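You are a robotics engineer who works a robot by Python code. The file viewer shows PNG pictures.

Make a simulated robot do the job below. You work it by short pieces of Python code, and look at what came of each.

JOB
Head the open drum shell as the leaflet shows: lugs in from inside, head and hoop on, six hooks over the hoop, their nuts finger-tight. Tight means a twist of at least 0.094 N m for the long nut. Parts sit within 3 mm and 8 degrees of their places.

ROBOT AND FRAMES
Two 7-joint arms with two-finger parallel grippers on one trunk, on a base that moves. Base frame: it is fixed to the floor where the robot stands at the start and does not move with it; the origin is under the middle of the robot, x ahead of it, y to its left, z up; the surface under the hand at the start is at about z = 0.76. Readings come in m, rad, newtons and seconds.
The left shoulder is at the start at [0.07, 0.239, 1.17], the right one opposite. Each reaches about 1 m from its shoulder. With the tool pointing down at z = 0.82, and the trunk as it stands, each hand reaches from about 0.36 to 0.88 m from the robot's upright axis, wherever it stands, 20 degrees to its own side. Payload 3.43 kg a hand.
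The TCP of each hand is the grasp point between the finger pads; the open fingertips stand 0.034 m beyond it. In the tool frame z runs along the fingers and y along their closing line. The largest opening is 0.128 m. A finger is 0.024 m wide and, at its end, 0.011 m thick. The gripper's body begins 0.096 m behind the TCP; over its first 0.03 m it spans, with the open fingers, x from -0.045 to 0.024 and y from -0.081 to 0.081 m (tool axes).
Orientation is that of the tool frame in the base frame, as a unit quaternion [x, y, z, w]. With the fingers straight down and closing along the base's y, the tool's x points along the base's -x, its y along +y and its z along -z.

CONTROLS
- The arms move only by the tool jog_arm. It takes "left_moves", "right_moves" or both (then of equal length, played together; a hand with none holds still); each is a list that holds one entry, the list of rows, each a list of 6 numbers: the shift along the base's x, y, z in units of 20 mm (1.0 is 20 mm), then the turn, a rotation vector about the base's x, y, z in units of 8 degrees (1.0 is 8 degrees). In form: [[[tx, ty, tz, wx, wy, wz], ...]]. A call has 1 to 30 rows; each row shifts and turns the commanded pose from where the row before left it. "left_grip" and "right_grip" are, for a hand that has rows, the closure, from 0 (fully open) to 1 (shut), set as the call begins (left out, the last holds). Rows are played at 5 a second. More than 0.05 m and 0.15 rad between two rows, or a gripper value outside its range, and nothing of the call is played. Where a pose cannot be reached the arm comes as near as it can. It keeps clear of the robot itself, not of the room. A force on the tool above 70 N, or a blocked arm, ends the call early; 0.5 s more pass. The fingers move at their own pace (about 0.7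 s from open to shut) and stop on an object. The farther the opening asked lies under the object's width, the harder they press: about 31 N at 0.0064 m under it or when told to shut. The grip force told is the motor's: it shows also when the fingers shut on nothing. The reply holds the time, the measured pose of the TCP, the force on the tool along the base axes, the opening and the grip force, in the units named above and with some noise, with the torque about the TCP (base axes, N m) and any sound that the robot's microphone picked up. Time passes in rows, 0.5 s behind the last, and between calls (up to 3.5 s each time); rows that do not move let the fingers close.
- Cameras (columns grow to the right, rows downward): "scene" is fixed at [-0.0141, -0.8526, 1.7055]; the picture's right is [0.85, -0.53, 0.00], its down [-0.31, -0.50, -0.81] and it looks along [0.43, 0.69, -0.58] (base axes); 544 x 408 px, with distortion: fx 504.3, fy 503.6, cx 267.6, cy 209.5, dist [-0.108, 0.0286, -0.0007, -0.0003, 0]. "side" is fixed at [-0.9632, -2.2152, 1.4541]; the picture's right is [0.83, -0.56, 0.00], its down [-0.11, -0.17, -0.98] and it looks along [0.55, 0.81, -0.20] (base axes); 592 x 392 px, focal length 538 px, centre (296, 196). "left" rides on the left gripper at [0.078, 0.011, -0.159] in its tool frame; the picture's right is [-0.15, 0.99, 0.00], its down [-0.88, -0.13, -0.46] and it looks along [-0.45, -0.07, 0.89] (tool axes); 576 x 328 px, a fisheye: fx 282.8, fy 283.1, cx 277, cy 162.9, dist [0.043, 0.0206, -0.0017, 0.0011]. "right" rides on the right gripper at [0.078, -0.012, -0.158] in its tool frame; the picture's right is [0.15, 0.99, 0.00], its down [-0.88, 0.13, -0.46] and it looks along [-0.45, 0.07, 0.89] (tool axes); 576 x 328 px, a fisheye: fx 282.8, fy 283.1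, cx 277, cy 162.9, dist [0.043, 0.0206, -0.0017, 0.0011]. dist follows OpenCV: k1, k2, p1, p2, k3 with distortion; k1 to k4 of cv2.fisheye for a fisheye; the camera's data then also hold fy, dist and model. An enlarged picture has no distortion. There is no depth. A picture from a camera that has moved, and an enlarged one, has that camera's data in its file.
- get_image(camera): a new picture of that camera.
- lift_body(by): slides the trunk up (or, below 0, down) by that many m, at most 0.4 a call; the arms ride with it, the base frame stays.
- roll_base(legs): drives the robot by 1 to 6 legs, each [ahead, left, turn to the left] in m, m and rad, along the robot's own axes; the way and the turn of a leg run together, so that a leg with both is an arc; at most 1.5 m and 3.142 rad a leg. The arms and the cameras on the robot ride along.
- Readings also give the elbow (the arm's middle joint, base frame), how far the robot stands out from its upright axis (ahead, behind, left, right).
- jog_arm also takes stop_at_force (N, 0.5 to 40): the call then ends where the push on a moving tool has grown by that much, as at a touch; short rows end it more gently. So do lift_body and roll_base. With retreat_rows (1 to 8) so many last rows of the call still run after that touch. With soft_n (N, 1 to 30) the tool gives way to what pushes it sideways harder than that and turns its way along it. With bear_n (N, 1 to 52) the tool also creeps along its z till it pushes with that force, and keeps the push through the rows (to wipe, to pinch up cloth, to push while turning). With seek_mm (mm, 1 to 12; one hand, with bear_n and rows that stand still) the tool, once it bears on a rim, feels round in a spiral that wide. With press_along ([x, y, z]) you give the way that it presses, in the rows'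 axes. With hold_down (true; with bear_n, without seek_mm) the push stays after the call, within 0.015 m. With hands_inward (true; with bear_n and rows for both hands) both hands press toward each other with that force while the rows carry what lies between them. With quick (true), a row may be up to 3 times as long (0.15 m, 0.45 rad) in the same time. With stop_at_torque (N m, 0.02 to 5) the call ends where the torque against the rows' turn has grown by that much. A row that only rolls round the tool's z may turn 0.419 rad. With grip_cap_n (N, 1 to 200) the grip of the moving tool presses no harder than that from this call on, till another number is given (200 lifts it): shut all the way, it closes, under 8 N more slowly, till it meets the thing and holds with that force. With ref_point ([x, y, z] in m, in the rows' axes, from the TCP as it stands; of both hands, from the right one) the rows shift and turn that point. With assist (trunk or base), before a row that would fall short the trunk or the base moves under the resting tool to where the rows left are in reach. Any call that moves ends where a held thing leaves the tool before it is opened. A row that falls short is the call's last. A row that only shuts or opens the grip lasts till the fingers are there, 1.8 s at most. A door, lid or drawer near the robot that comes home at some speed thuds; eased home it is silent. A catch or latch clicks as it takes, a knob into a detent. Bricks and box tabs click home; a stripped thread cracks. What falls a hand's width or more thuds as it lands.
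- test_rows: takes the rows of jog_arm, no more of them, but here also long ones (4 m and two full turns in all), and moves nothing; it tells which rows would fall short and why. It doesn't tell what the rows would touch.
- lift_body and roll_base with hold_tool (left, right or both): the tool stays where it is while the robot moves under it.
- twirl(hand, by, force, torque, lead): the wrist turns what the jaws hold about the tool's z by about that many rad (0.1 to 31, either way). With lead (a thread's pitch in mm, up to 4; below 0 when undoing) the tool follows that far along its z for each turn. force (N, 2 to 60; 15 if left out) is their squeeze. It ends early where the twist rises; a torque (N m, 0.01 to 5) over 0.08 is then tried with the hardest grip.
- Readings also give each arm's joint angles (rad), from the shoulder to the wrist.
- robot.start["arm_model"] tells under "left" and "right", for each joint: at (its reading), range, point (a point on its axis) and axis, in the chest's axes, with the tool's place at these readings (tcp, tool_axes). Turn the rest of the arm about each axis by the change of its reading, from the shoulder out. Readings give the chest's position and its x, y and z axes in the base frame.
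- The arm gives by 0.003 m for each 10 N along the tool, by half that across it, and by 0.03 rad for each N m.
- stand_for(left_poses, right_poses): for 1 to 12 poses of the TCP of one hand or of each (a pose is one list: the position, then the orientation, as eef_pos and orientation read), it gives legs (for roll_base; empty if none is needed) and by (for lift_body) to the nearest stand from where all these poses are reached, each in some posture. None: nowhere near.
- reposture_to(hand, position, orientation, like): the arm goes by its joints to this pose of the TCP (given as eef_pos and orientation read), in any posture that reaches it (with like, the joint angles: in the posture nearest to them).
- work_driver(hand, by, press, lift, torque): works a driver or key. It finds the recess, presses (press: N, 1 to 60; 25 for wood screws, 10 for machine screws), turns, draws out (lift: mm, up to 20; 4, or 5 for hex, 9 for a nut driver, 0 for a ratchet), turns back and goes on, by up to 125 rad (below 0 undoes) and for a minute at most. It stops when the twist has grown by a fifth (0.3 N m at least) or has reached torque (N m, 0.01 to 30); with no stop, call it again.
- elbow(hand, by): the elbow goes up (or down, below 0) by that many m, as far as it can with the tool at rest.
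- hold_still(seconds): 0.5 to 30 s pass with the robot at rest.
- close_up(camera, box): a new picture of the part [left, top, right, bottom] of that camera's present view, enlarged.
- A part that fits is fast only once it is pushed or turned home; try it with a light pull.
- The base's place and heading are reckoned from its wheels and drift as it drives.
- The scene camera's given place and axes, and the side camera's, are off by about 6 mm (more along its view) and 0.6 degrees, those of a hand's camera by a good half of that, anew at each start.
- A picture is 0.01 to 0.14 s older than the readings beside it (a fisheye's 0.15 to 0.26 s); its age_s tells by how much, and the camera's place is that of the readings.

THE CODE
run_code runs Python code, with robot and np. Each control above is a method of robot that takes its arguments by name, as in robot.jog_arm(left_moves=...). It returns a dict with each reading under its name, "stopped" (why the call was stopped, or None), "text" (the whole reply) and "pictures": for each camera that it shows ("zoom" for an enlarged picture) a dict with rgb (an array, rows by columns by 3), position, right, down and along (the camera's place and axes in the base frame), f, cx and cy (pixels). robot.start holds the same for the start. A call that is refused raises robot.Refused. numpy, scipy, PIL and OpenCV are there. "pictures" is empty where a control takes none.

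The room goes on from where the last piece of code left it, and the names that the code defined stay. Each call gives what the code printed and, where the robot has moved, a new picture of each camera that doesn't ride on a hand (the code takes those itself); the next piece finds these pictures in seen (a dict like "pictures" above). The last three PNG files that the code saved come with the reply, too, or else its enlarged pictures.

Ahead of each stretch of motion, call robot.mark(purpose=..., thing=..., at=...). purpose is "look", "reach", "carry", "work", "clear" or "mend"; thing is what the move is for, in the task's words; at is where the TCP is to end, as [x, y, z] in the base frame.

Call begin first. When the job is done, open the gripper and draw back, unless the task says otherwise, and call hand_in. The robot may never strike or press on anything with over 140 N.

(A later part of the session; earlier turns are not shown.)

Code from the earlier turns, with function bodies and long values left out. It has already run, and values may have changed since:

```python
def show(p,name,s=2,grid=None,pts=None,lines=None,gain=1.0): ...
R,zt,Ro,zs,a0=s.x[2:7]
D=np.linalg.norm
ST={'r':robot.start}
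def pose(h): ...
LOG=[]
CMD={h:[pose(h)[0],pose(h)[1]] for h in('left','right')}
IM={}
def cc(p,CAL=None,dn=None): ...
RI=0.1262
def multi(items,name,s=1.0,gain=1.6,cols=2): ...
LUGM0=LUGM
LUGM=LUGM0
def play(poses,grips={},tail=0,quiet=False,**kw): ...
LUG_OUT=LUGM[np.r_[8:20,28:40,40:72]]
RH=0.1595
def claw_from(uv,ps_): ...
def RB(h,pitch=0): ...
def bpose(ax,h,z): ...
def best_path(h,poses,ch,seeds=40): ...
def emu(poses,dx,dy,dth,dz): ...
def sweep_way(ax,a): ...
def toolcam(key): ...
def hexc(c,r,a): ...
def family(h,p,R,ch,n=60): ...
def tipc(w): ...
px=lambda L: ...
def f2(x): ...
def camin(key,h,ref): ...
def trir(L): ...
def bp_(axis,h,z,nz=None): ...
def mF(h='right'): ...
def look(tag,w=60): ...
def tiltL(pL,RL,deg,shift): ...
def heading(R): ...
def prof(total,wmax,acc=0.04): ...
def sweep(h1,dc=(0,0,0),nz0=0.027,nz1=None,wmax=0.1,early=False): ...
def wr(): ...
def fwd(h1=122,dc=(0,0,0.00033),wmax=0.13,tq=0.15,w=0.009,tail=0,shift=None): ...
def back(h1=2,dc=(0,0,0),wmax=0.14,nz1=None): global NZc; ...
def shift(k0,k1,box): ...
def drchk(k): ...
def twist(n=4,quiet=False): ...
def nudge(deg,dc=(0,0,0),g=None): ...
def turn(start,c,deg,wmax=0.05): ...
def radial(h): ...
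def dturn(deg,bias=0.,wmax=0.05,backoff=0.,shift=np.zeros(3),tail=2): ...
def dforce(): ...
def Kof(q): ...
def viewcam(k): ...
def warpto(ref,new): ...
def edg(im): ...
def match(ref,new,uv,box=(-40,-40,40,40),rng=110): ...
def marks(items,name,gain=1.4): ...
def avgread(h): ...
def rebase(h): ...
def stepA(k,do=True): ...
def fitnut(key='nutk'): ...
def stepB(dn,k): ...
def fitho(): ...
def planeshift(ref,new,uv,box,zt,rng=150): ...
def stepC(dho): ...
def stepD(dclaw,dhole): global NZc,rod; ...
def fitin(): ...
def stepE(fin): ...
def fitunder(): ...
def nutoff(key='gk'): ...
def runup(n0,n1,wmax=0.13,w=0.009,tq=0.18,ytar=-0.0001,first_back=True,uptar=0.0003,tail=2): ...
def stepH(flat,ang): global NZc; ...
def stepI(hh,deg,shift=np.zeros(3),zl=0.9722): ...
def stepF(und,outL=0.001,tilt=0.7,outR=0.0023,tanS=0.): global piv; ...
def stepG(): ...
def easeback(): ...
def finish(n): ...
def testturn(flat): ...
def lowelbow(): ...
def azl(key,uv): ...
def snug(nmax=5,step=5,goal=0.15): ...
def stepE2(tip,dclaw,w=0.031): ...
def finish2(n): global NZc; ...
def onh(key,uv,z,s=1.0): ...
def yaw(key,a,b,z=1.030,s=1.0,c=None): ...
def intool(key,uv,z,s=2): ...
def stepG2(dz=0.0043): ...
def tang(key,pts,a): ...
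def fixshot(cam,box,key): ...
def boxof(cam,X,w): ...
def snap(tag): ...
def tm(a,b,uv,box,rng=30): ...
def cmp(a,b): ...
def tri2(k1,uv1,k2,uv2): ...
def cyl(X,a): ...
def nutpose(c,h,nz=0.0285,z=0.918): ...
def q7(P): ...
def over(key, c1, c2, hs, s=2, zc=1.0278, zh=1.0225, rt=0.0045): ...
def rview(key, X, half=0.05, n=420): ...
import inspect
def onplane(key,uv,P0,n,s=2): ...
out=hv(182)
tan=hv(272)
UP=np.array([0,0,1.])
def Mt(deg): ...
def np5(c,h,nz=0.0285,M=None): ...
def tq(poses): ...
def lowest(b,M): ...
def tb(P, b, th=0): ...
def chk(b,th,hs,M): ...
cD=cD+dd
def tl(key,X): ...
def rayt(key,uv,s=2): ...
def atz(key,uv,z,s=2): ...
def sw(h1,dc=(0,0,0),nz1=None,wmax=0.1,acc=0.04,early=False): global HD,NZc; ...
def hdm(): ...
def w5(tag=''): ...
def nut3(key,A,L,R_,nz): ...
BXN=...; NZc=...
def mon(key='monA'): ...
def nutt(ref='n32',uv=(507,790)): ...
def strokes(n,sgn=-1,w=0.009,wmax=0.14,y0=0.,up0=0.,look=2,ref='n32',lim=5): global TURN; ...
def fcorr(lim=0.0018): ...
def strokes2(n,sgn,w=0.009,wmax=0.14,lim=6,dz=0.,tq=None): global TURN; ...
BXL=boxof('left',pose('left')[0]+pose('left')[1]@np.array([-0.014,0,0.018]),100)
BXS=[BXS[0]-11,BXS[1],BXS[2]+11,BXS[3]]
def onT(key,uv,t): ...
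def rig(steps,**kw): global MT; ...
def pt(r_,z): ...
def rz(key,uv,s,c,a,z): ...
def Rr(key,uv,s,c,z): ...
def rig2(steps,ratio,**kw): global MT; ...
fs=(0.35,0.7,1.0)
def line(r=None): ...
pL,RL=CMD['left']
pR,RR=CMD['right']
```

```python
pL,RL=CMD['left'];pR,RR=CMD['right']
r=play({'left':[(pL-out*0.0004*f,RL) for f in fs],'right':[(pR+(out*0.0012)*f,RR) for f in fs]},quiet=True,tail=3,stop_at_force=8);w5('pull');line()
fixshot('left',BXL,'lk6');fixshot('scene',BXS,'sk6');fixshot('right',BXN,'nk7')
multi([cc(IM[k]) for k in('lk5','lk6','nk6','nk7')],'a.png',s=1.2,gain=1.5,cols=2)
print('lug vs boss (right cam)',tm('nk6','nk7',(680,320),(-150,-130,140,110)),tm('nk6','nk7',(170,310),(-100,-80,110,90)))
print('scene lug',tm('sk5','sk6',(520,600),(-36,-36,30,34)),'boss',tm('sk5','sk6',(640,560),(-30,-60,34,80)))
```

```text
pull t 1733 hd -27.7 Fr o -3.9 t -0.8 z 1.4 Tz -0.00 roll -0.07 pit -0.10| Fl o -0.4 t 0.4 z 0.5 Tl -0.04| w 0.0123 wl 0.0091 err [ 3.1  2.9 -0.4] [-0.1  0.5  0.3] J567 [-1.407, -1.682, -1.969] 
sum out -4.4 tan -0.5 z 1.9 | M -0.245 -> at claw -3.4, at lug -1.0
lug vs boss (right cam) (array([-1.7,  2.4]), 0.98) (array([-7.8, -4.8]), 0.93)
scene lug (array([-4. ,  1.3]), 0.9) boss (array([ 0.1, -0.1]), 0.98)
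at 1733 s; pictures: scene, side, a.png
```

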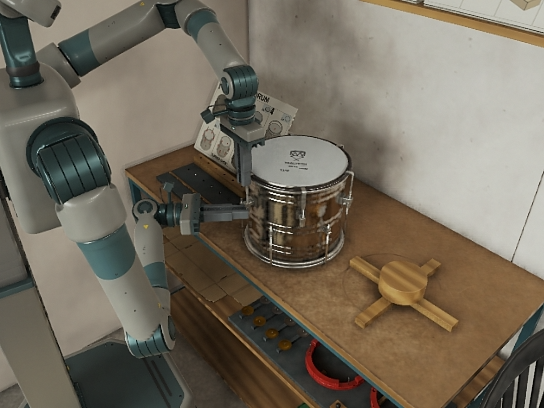

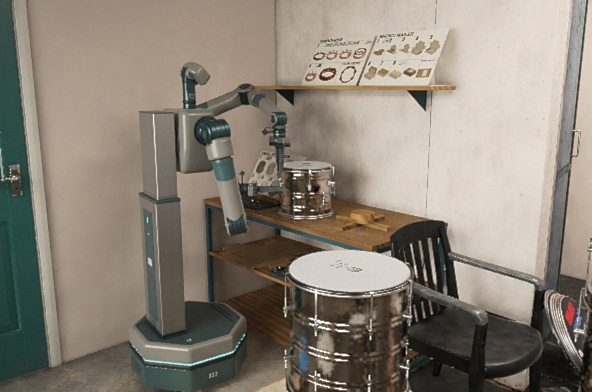

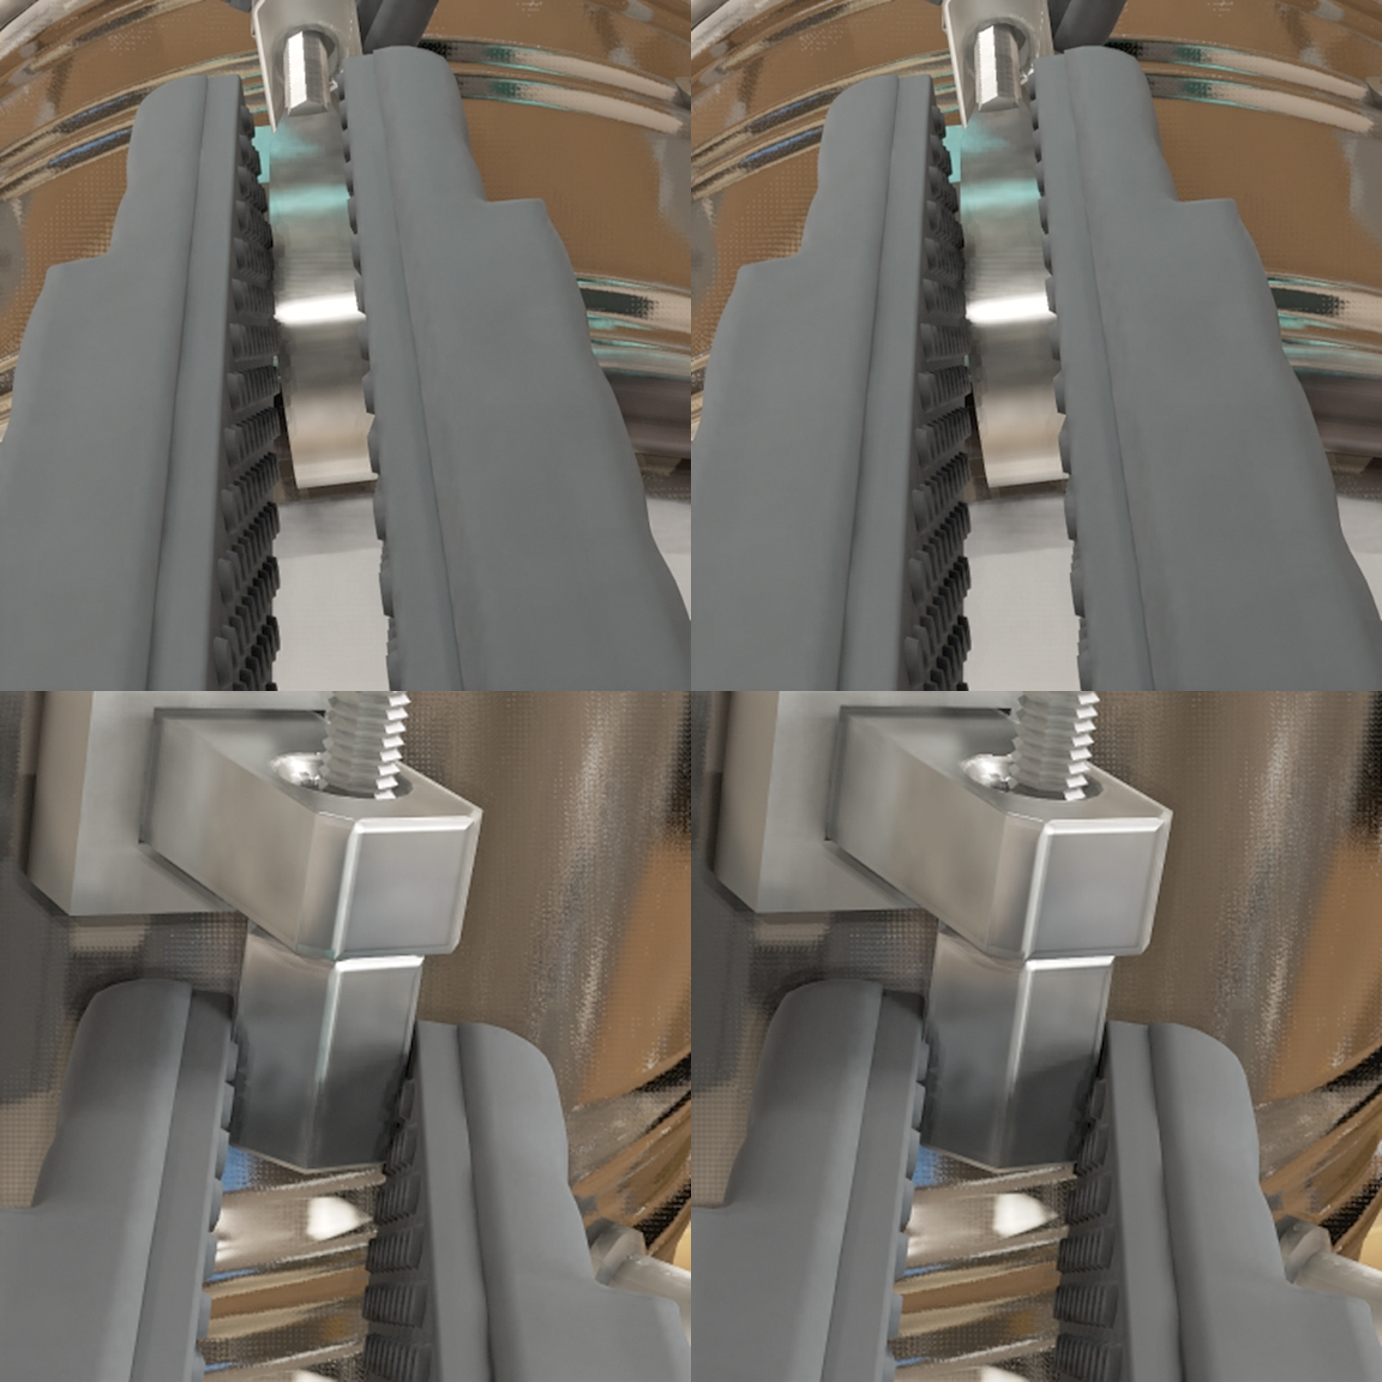

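```python
print(len(IM))
print(' | '.join('%s:%s%s'%(k,IM[k].get('cam','?')[0],(np.round(IM[k]['tcp'],2).tolist() if 'tcp' in IM[k] else '')) for k in list(IM)[:330]))
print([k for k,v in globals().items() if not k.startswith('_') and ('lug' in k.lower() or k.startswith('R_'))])
```

```text
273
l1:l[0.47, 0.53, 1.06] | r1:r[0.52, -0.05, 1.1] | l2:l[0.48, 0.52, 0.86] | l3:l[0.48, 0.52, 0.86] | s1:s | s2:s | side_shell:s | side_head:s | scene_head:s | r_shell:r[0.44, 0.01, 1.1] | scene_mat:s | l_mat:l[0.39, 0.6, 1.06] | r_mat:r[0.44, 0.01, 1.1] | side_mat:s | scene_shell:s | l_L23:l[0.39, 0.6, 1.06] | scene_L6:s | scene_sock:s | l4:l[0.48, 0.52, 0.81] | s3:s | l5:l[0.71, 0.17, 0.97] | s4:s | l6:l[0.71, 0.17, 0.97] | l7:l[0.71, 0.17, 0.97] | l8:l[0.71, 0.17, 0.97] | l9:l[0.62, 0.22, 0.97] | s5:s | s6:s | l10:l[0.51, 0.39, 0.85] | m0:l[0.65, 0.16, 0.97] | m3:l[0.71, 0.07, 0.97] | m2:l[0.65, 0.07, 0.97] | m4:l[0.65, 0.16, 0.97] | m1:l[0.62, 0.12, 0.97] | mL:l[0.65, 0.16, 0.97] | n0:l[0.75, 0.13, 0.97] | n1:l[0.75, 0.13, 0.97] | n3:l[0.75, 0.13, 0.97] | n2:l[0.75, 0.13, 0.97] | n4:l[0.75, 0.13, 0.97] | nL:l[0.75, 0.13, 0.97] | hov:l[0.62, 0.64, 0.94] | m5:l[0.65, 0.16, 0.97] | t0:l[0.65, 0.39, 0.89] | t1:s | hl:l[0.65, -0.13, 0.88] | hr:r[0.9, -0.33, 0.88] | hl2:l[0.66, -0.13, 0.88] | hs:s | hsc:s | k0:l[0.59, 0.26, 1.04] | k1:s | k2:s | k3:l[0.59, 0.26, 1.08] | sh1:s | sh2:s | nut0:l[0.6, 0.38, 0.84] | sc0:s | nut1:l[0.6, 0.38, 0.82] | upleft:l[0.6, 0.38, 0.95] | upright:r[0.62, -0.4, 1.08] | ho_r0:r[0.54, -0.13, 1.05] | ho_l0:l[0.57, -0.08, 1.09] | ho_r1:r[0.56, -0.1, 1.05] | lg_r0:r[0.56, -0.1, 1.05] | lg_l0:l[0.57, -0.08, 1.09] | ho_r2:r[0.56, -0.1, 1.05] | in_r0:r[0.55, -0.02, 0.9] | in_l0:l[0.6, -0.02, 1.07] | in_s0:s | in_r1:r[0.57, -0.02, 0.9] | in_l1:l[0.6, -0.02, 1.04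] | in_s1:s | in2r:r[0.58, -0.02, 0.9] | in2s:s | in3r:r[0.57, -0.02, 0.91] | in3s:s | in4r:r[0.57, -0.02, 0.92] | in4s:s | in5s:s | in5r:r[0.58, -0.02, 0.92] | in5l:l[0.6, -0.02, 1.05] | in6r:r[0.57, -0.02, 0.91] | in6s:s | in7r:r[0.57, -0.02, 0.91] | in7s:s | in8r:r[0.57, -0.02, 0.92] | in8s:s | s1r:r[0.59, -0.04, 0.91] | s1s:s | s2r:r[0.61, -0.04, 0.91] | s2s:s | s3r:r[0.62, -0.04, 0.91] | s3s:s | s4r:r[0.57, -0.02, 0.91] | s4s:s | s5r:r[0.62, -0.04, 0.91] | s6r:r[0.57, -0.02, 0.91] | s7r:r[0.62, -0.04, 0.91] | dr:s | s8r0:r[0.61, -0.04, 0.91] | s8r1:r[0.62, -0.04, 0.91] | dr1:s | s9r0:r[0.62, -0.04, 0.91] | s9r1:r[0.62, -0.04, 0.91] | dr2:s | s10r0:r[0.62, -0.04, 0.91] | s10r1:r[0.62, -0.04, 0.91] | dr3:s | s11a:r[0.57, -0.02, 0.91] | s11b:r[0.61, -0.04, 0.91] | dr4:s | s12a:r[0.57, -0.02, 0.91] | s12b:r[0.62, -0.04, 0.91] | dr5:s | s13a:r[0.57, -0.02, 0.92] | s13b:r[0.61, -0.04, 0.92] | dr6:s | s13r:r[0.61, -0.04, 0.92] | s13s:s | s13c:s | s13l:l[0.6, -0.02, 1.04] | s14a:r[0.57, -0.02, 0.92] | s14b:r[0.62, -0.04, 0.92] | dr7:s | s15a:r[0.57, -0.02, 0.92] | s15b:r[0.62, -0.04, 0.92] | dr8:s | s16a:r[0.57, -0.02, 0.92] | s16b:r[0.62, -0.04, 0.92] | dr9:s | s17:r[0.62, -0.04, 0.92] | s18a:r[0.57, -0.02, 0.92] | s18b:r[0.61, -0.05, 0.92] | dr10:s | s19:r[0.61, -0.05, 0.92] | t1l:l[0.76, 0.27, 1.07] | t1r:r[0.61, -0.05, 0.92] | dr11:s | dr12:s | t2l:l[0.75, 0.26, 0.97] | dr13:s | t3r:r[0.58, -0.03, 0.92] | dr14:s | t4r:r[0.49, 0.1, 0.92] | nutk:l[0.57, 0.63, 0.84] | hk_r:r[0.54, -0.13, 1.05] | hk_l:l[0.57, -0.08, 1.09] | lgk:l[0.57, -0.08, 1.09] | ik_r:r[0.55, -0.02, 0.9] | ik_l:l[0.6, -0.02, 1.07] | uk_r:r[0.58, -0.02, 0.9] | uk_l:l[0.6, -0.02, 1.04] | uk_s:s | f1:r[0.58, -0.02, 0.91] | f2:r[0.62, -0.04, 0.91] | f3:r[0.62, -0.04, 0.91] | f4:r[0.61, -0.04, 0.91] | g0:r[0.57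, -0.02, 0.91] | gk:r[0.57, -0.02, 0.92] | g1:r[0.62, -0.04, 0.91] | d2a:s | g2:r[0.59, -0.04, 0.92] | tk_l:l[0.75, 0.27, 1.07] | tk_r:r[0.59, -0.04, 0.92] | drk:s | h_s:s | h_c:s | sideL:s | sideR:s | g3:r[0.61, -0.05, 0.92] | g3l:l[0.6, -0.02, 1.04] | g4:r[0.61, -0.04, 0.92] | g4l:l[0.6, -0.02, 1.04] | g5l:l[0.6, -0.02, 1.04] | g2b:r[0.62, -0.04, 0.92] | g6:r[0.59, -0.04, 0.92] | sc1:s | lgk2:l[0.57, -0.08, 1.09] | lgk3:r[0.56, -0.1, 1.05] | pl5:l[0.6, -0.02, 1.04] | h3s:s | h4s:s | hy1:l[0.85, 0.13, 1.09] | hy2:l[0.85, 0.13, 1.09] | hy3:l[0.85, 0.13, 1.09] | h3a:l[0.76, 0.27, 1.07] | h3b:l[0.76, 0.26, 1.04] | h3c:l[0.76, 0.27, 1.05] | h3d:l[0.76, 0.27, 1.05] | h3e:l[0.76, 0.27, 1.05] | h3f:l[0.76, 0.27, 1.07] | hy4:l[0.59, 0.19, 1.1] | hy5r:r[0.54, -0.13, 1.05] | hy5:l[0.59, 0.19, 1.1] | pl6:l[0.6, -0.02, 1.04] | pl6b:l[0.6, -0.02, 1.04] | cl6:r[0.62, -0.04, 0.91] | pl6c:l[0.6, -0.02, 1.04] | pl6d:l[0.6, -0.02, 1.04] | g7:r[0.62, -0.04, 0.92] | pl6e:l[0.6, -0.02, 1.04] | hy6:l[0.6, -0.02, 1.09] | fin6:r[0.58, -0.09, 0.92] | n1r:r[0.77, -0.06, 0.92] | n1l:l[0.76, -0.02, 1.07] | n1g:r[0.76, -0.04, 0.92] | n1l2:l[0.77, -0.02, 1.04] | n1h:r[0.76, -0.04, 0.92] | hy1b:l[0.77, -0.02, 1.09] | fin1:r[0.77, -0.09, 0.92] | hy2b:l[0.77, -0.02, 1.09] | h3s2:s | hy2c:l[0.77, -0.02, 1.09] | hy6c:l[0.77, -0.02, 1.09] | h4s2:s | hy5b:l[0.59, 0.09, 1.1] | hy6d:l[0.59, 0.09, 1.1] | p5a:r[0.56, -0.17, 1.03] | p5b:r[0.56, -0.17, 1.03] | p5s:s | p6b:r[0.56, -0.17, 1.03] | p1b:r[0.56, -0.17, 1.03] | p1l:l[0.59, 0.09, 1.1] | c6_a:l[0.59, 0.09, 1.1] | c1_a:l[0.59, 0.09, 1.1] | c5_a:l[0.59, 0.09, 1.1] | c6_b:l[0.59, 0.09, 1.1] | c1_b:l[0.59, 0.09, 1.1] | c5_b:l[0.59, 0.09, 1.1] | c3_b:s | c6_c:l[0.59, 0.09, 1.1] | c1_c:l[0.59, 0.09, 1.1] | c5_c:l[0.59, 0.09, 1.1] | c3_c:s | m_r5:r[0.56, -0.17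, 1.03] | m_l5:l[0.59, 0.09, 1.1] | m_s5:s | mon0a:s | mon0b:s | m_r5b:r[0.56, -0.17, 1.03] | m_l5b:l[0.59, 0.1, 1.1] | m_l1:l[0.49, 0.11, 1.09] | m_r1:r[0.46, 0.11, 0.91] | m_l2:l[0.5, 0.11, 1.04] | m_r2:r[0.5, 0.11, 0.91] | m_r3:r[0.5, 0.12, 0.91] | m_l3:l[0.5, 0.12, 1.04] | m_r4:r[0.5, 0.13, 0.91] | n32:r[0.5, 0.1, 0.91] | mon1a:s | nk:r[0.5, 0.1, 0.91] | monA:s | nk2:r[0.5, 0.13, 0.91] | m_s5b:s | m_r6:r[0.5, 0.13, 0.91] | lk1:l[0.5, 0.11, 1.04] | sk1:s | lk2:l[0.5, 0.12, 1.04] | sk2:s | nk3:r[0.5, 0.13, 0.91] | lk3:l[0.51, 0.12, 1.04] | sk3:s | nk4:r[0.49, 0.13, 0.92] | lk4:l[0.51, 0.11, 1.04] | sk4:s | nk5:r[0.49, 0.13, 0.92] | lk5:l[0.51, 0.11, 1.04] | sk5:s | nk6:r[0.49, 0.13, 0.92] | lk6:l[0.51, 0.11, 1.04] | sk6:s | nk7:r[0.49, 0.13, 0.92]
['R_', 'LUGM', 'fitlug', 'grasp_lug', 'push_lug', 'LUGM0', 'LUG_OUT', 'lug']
at 1733 s; pictures: none, as the robot has not moved
```

```python
print(LUGM);print(LUGM0);print(LUG_OUT)
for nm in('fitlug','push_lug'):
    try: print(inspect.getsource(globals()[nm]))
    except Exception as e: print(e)
multi([cc(IM[k]) for k in('l3','mL','nL','scene_sock','lg_r0','lg_l0')],'a.png',s=0.9,gain=1.4,cols=3)
```

```text
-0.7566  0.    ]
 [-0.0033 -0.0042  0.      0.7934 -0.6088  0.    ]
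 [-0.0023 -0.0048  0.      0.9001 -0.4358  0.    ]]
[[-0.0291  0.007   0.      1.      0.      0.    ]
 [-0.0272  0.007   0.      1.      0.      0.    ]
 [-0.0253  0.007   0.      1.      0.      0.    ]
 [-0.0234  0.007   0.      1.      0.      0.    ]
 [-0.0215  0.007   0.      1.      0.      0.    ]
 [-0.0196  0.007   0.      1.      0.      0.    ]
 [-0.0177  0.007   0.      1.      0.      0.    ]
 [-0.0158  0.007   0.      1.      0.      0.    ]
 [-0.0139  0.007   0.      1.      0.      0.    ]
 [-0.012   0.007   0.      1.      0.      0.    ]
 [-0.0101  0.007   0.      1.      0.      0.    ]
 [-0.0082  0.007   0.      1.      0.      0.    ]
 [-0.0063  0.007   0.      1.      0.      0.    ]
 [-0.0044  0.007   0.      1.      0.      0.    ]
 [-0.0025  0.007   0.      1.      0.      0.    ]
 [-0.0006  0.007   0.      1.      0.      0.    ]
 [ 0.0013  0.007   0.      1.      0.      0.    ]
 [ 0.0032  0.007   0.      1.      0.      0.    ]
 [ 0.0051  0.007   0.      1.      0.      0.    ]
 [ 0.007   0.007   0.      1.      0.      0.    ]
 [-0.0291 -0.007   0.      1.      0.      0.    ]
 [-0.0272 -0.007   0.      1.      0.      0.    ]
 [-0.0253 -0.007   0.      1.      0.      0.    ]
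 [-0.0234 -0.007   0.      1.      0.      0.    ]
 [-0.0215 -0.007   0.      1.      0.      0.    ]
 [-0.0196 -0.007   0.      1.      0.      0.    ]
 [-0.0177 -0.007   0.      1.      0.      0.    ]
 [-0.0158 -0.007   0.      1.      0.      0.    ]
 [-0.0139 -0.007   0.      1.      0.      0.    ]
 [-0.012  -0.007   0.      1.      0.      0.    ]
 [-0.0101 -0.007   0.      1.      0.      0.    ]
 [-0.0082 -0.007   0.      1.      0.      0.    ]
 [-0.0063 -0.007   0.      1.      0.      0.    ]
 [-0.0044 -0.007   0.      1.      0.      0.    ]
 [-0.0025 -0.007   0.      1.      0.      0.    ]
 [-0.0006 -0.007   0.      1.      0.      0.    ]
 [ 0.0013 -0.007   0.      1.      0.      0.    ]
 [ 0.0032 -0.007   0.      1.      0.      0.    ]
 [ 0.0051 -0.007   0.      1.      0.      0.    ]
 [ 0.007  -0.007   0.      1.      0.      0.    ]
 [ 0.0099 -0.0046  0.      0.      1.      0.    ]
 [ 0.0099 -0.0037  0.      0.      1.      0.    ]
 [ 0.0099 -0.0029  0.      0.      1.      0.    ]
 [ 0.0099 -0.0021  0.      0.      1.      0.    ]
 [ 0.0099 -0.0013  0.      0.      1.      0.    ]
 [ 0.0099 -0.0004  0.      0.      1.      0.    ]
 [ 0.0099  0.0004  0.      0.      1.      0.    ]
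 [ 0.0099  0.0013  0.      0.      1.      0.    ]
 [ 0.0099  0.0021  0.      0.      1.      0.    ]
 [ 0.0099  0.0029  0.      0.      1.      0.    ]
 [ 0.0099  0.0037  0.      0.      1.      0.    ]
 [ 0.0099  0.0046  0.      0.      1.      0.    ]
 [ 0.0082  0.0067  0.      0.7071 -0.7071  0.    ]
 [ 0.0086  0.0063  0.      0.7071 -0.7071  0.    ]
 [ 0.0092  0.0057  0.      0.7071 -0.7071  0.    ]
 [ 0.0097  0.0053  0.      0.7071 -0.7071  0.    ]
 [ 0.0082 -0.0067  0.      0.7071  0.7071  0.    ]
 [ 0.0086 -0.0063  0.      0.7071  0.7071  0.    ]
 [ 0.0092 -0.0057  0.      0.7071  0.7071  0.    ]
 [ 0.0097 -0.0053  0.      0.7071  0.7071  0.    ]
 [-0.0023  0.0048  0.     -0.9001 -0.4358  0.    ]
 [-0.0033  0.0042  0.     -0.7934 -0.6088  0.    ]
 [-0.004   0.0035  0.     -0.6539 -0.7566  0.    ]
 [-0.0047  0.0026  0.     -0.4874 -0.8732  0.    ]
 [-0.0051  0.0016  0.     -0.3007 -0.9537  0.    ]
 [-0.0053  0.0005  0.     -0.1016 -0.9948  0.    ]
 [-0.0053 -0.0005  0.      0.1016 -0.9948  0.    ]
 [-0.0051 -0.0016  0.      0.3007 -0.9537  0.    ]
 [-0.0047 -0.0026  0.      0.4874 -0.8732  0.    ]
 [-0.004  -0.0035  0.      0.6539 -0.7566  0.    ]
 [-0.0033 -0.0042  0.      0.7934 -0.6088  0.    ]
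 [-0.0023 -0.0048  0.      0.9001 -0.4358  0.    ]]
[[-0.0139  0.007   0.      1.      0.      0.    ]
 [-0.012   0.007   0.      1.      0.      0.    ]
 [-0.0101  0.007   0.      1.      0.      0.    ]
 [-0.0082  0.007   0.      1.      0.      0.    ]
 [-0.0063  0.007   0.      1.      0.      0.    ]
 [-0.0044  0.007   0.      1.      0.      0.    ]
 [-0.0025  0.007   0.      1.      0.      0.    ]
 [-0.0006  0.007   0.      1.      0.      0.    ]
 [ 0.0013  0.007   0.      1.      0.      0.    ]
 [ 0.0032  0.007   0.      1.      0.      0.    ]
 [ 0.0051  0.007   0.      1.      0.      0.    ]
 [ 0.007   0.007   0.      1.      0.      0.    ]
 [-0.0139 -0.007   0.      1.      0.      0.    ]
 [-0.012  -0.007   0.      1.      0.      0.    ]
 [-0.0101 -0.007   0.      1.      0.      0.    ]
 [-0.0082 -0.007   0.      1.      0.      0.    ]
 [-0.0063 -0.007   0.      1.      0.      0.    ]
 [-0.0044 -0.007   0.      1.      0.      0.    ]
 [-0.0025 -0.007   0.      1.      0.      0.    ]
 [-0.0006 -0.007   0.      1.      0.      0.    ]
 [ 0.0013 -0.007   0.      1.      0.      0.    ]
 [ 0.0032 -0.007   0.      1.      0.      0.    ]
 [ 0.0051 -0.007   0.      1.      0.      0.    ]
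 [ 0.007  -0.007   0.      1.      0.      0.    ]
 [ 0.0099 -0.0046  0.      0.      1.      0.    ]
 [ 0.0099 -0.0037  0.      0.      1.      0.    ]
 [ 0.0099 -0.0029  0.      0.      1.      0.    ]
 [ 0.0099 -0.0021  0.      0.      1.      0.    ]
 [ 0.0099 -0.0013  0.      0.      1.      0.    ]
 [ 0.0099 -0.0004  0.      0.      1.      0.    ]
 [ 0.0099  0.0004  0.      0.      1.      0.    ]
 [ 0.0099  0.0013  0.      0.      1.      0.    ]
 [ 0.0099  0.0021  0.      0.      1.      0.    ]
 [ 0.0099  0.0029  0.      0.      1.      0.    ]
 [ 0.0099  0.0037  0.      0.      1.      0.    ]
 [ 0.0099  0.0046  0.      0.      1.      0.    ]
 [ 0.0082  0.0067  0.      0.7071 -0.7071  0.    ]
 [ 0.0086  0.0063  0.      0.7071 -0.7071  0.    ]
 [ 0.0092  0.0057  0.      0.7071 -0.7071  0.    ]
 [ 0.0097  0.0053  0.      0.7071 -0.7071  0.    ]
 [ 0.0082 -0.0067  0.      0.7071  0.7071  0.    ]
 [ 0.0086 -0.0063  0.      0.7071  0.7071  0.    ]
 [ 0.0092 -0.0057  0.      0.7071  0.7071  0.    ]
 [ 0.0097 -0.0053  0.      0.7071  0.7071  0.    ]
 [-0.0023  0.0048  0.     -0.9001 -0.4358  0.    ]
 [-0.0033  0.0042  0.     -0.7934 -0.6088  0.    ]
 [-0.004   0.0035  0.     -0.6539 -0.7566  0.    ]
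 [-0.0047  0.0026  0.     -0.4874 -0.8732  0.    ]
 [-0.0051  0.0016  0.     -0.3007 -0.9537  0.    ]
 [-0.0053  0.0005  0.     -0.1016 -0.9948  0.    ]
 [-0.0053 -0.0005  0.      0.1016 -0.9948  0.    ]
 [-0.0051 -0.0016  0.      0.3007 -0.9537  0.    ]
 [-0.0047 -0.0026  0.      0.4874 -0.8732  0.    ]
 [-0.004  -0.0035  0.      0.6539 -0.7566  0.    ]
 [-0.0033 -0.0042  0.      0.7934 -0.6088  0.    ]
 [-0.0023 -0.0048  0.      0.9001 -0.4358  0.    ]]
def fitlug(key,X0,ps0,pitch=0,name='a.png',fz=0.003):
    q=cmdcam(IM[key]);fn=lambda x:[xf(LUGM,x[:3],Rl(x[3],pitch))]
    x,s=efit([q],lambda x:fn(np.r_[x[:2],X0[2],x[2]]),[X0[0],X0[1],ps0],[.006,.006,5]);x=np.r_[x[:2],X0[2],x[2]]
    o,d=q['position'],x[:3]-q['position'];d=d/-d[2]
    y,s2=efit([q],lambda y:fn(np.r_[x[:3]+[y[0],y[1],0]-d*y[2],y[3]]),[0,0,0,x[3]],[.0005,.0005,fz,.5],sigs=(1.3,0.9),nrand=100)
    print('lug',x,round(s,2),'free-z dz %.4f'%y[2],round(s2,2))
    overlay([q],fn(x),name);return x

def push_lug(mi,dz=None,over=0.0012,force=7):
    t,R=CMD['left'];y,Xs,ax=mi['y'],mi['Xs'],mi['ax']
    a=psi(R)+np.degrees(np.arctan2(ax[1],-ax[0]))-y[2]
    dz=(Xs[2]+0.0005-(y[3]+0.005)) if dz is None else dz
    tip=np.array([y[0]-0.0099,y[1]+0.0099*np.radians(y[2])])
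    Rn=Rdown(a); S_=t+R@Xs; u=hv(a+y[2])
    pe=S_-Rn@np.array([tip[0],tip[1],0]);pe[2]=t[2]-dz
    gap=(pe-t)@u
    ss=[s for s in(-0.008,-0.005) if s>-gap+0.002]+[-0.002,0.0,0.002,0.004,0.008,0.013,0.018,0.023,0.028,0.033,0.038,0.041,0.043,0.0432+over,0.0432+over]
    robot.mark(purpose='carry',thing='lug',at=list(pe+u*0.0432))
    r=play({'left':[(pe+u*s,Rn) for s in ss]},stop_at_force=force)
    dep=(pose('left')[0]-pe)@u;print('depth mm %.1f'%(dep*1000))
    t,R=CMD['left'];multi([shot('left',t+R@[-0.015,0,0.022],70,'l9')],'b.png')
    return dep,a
at 1733 s; pictures: a.png
```

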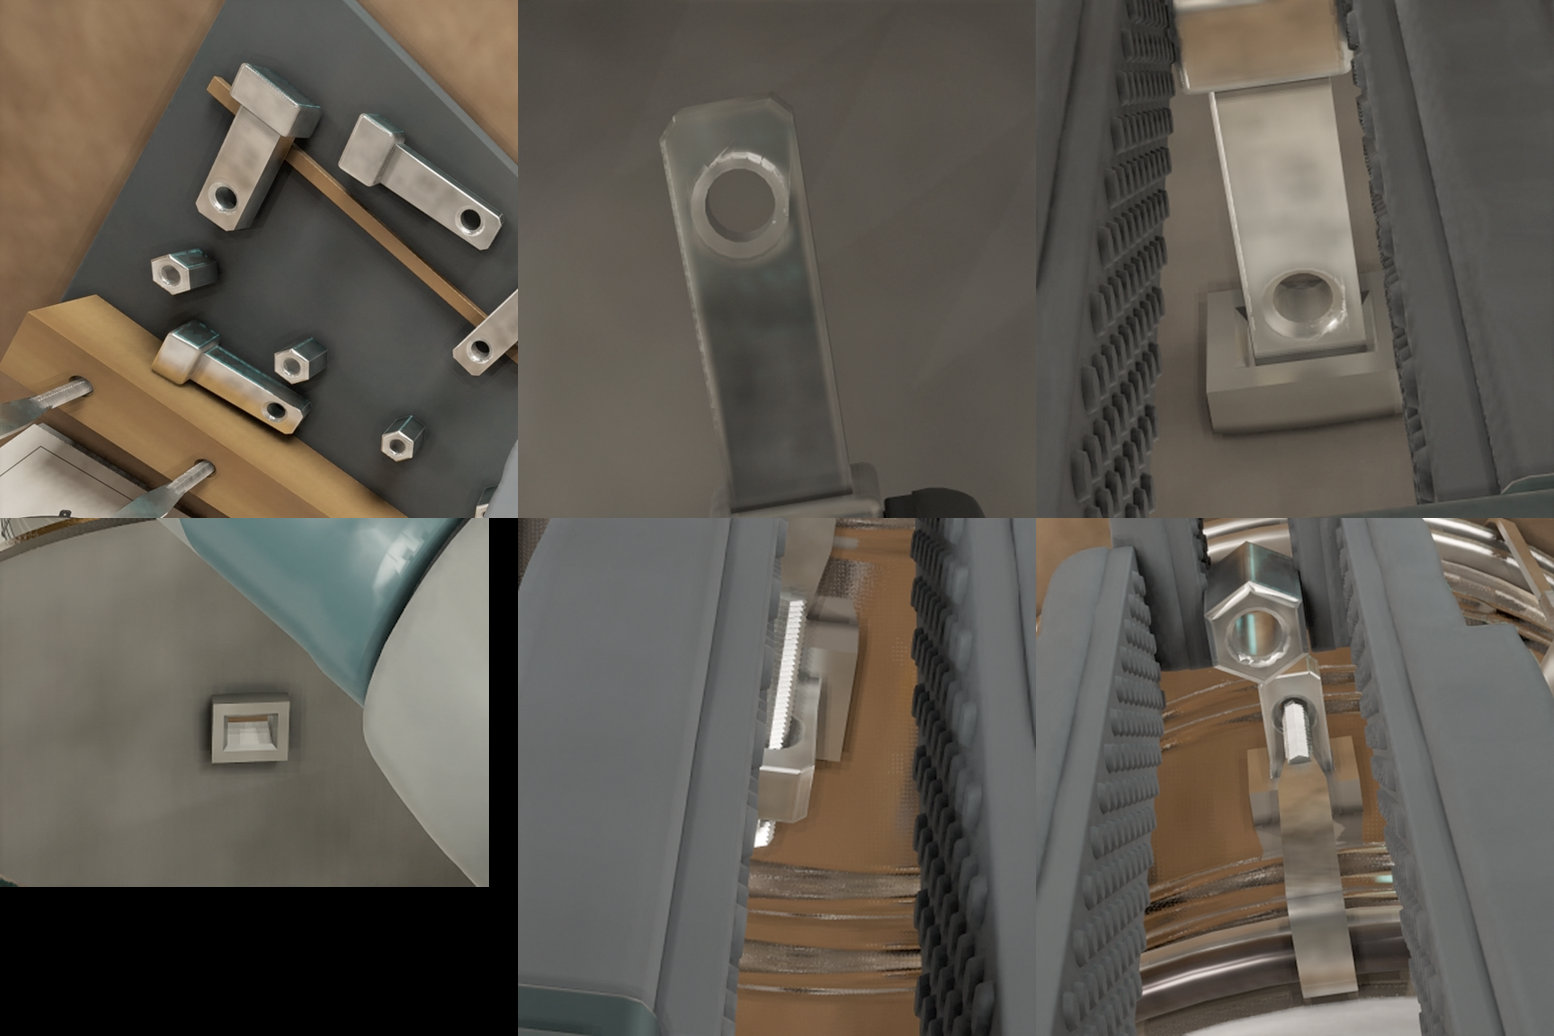

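```python
show(cc(IM['lg_l0']),'a.png',s=2,gain=1.4);show(cc(IM['lgk']),'b.png',s=2,gain=1.4);show(cc(IM['lgk2']),'c.png',s=2,gain=1.4)
print(LUG_OUT.shape if hasattr(LUG_OUT,'shape') else LUG_OUT)
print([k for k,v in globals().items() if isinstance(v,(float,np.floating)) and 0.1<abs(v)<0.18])
```

```text
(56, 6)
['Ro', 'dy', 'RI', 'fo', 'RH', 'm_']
at 1733 s; pictures: a.png, b.png, c.png
```

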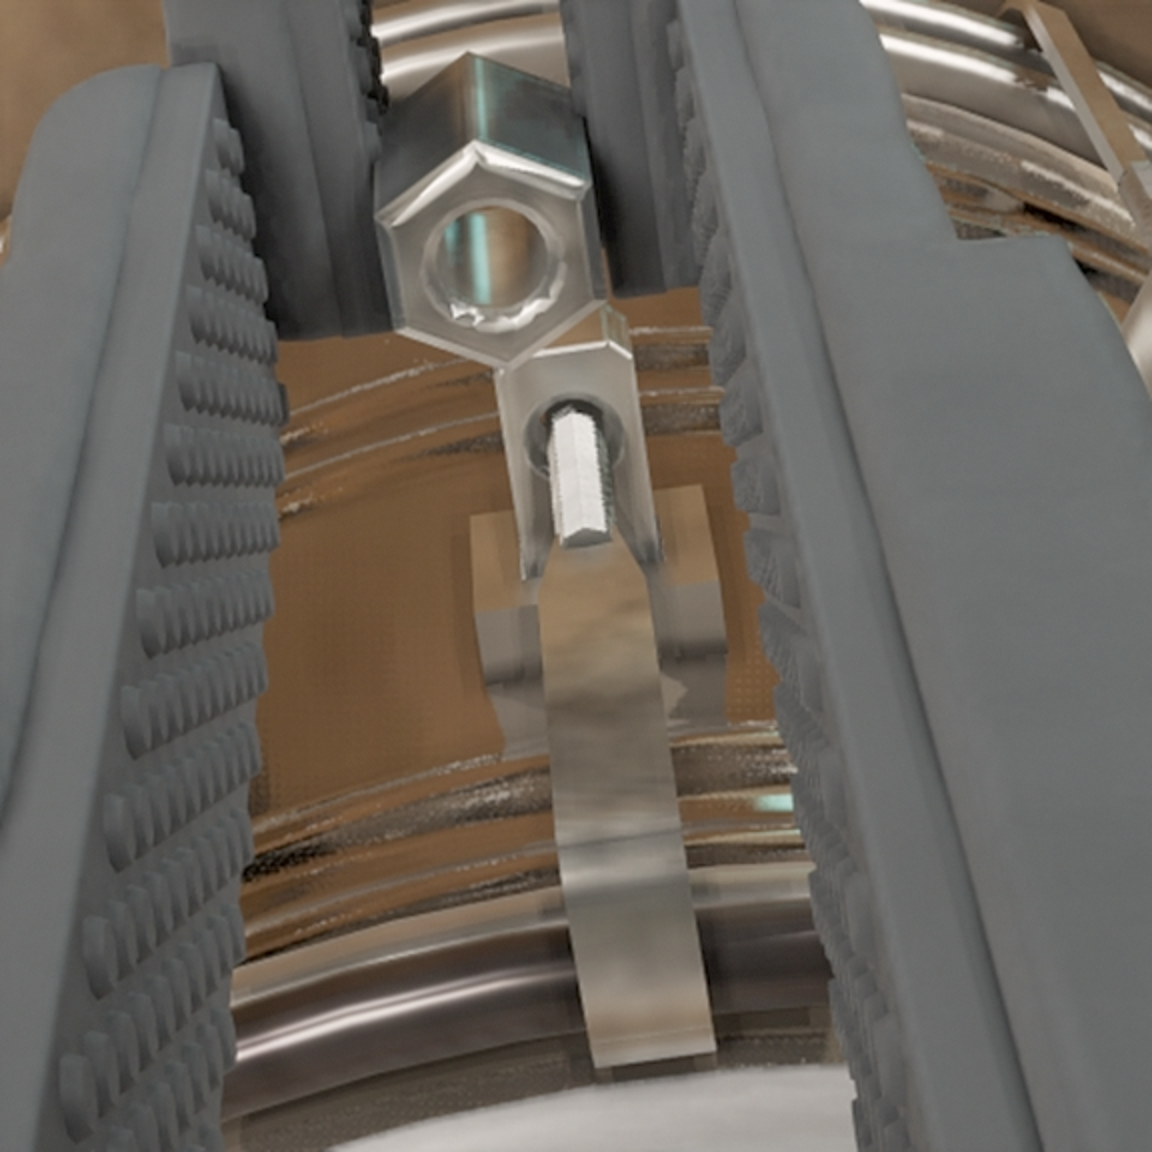

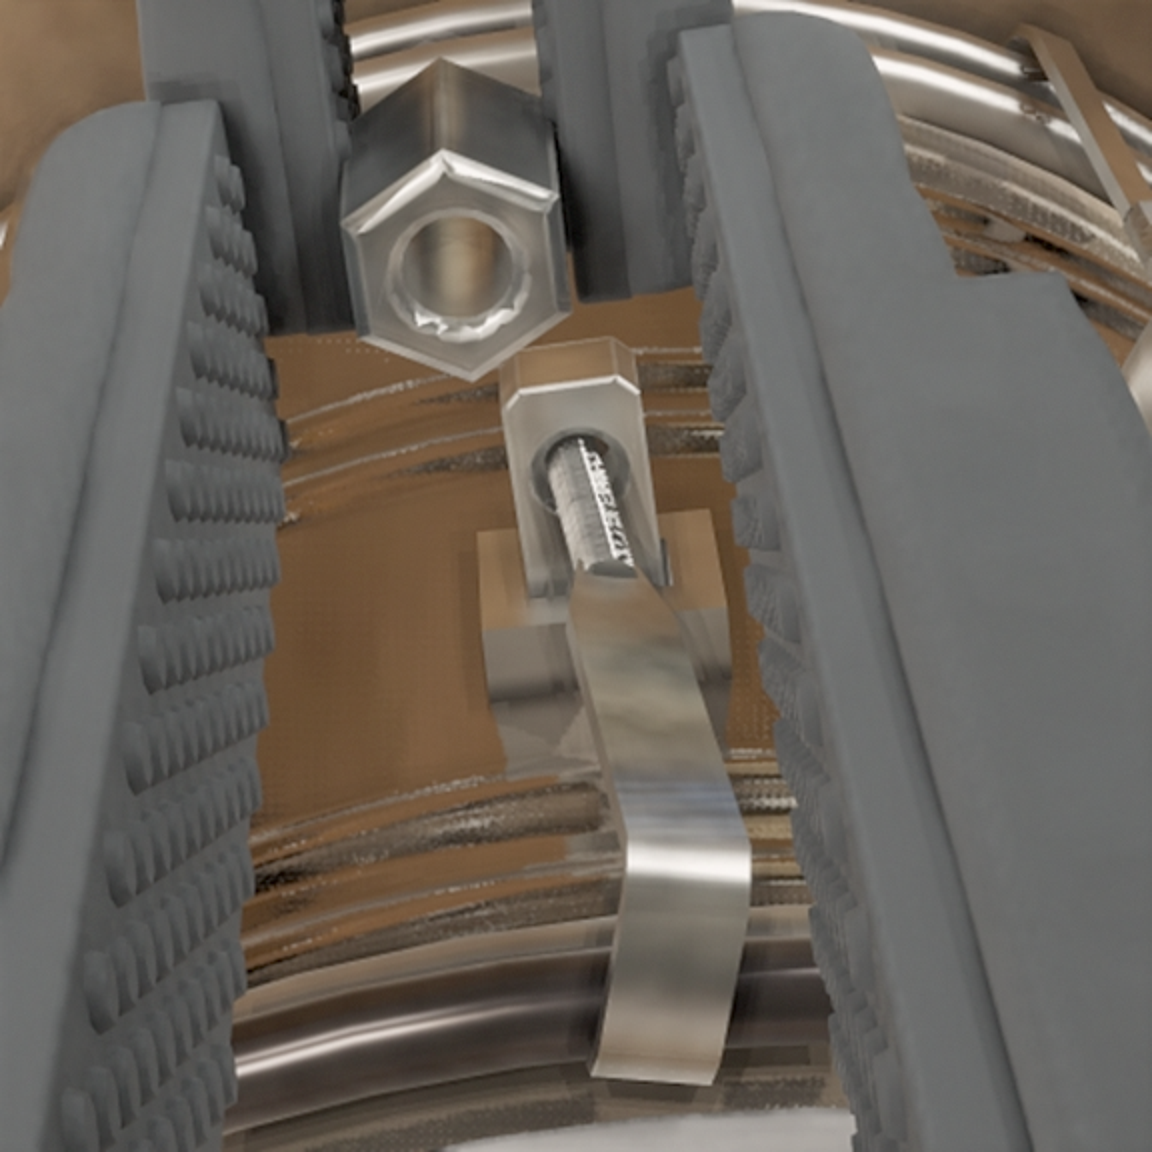

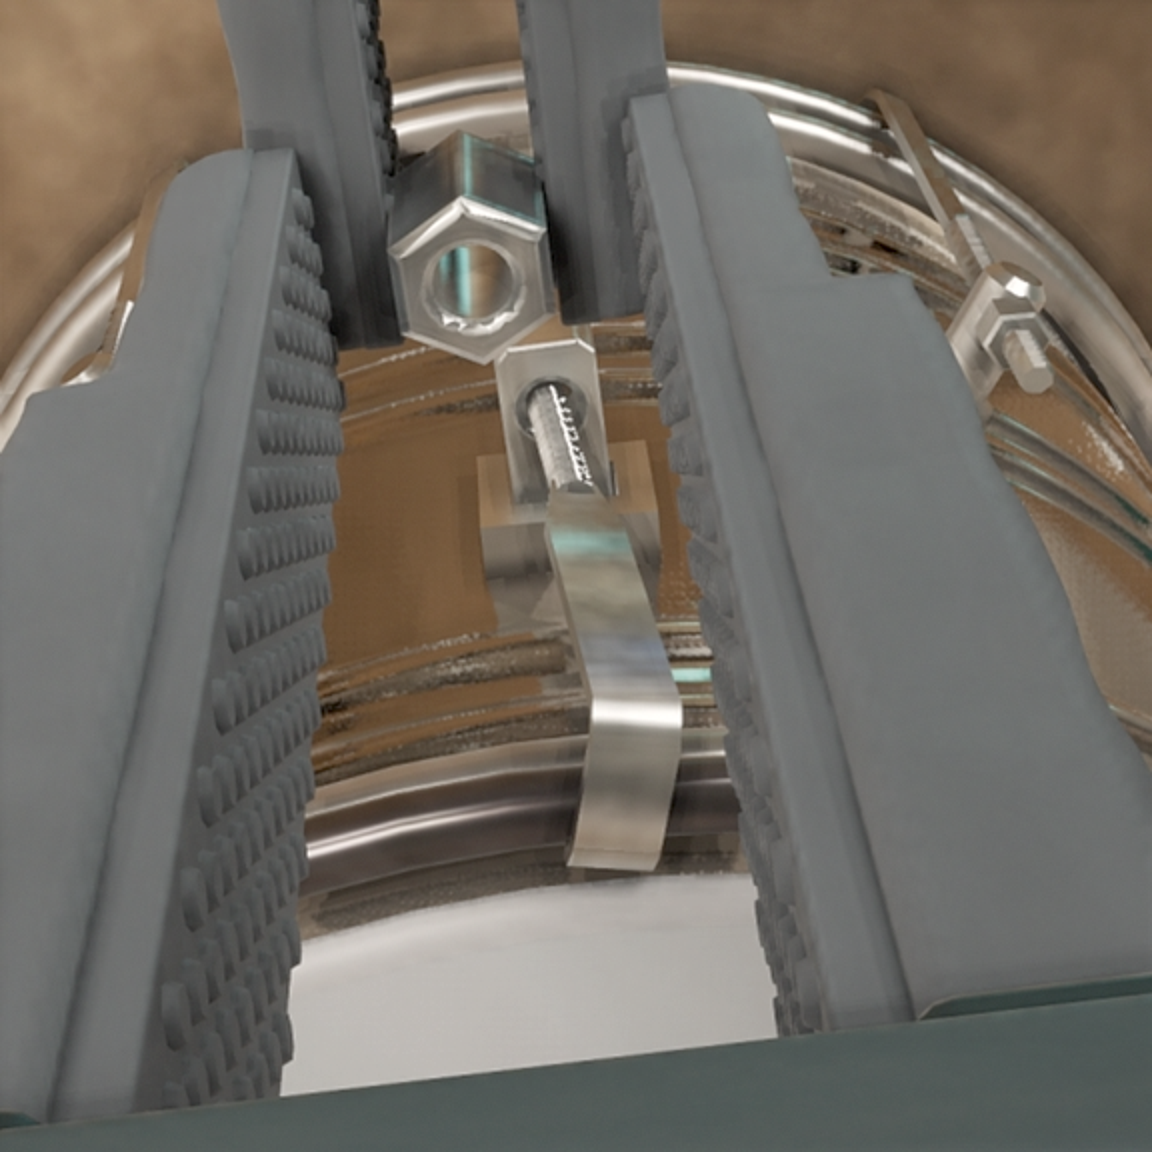

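```python
def protr(key,t1,t2,b1,b2,s=2,zl=0.9465,zb=0.953):
    T=(onh(key,t1,zl,s)+onh(key,t2,zl,s))/2;B1,B2=onh(key,b1,zb,s),onh(key,b2,zb,s);B=(B1+B2)/2
    e=(B2-B1);w=D(e);e/=w;n=np.cross(e,UP);print(key,'stands out %.1f mm, boss width %.1f, side %.1f'%(abs((T-B)@n)*1e3,w*1e3,(T-B)@e*1e3))
protr('lg_l0',(525,356),(611,345),(475,613),(719,583))
protr('lgk',(520,391),(617,377),(483,630),(728,604))
protr('lgk2',(508,349),(579,340),(481,527),(658,510))
protr('m_l1',(513,137),(617,124),(479,396),(729,371))
print(Ro,RI,RH)
multi([cc(IM[k]) for k in('s4','s5','s6','k1','sh1','sh2')],'a.png',s=0.95,gain=1.3,cols=3)
```

```text
lg_l0 stands out 24.6 mm, boss width 24.8, side 0.2
lgk stands out 23.2 mm, boss width 24.9, side -1.2
lgk2 stands out 24.1 mm, boss width 25.0, side -1.3
m_l1 stands out 23.5 mm, boss width 24.4, side -1.4
0.14267864168793623 0.1262 0.1595
at 1733 s; pictures: a.png
```

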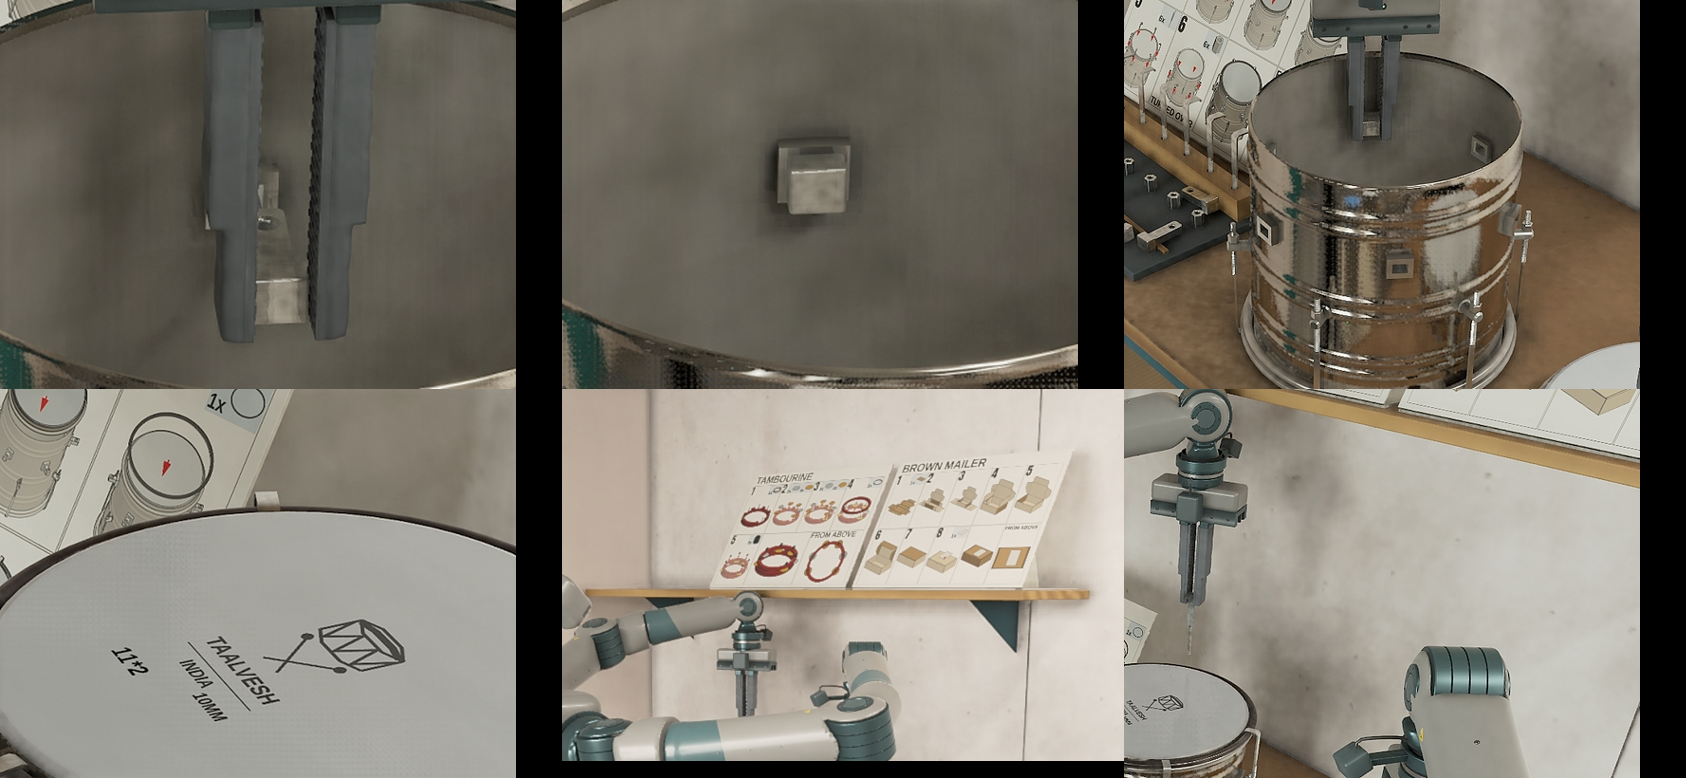

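```python
show(cc(IM['lk6']),'a.png',s=2,gain=1.5);show(cc(IM['nk7']),'b.png',s=2,gain=1.5);show(cc(IM['sk6']),'c.png',s=2,gain=1.3)
p=avgread('right');R=pose('right')[1]
print('tcp',cyl(p,182),[cyl(p+R[:,2]*z,182) for z in(0.0275,0.029,0.0305)])
print('left',cyl(avgread('left'),182))
```

```text
tcp r 189.4 t -14.1 z 916.0 ['r 165.5 t -0.5 z 915.9', 'r 164.2 t 0.3 z 915.9', 'r 162.9 t 1.0 z 915.9']
left r 168.7 t 0.8 z 1043.0
at 1733 s; pictures: a.png, b.png, c.png
```

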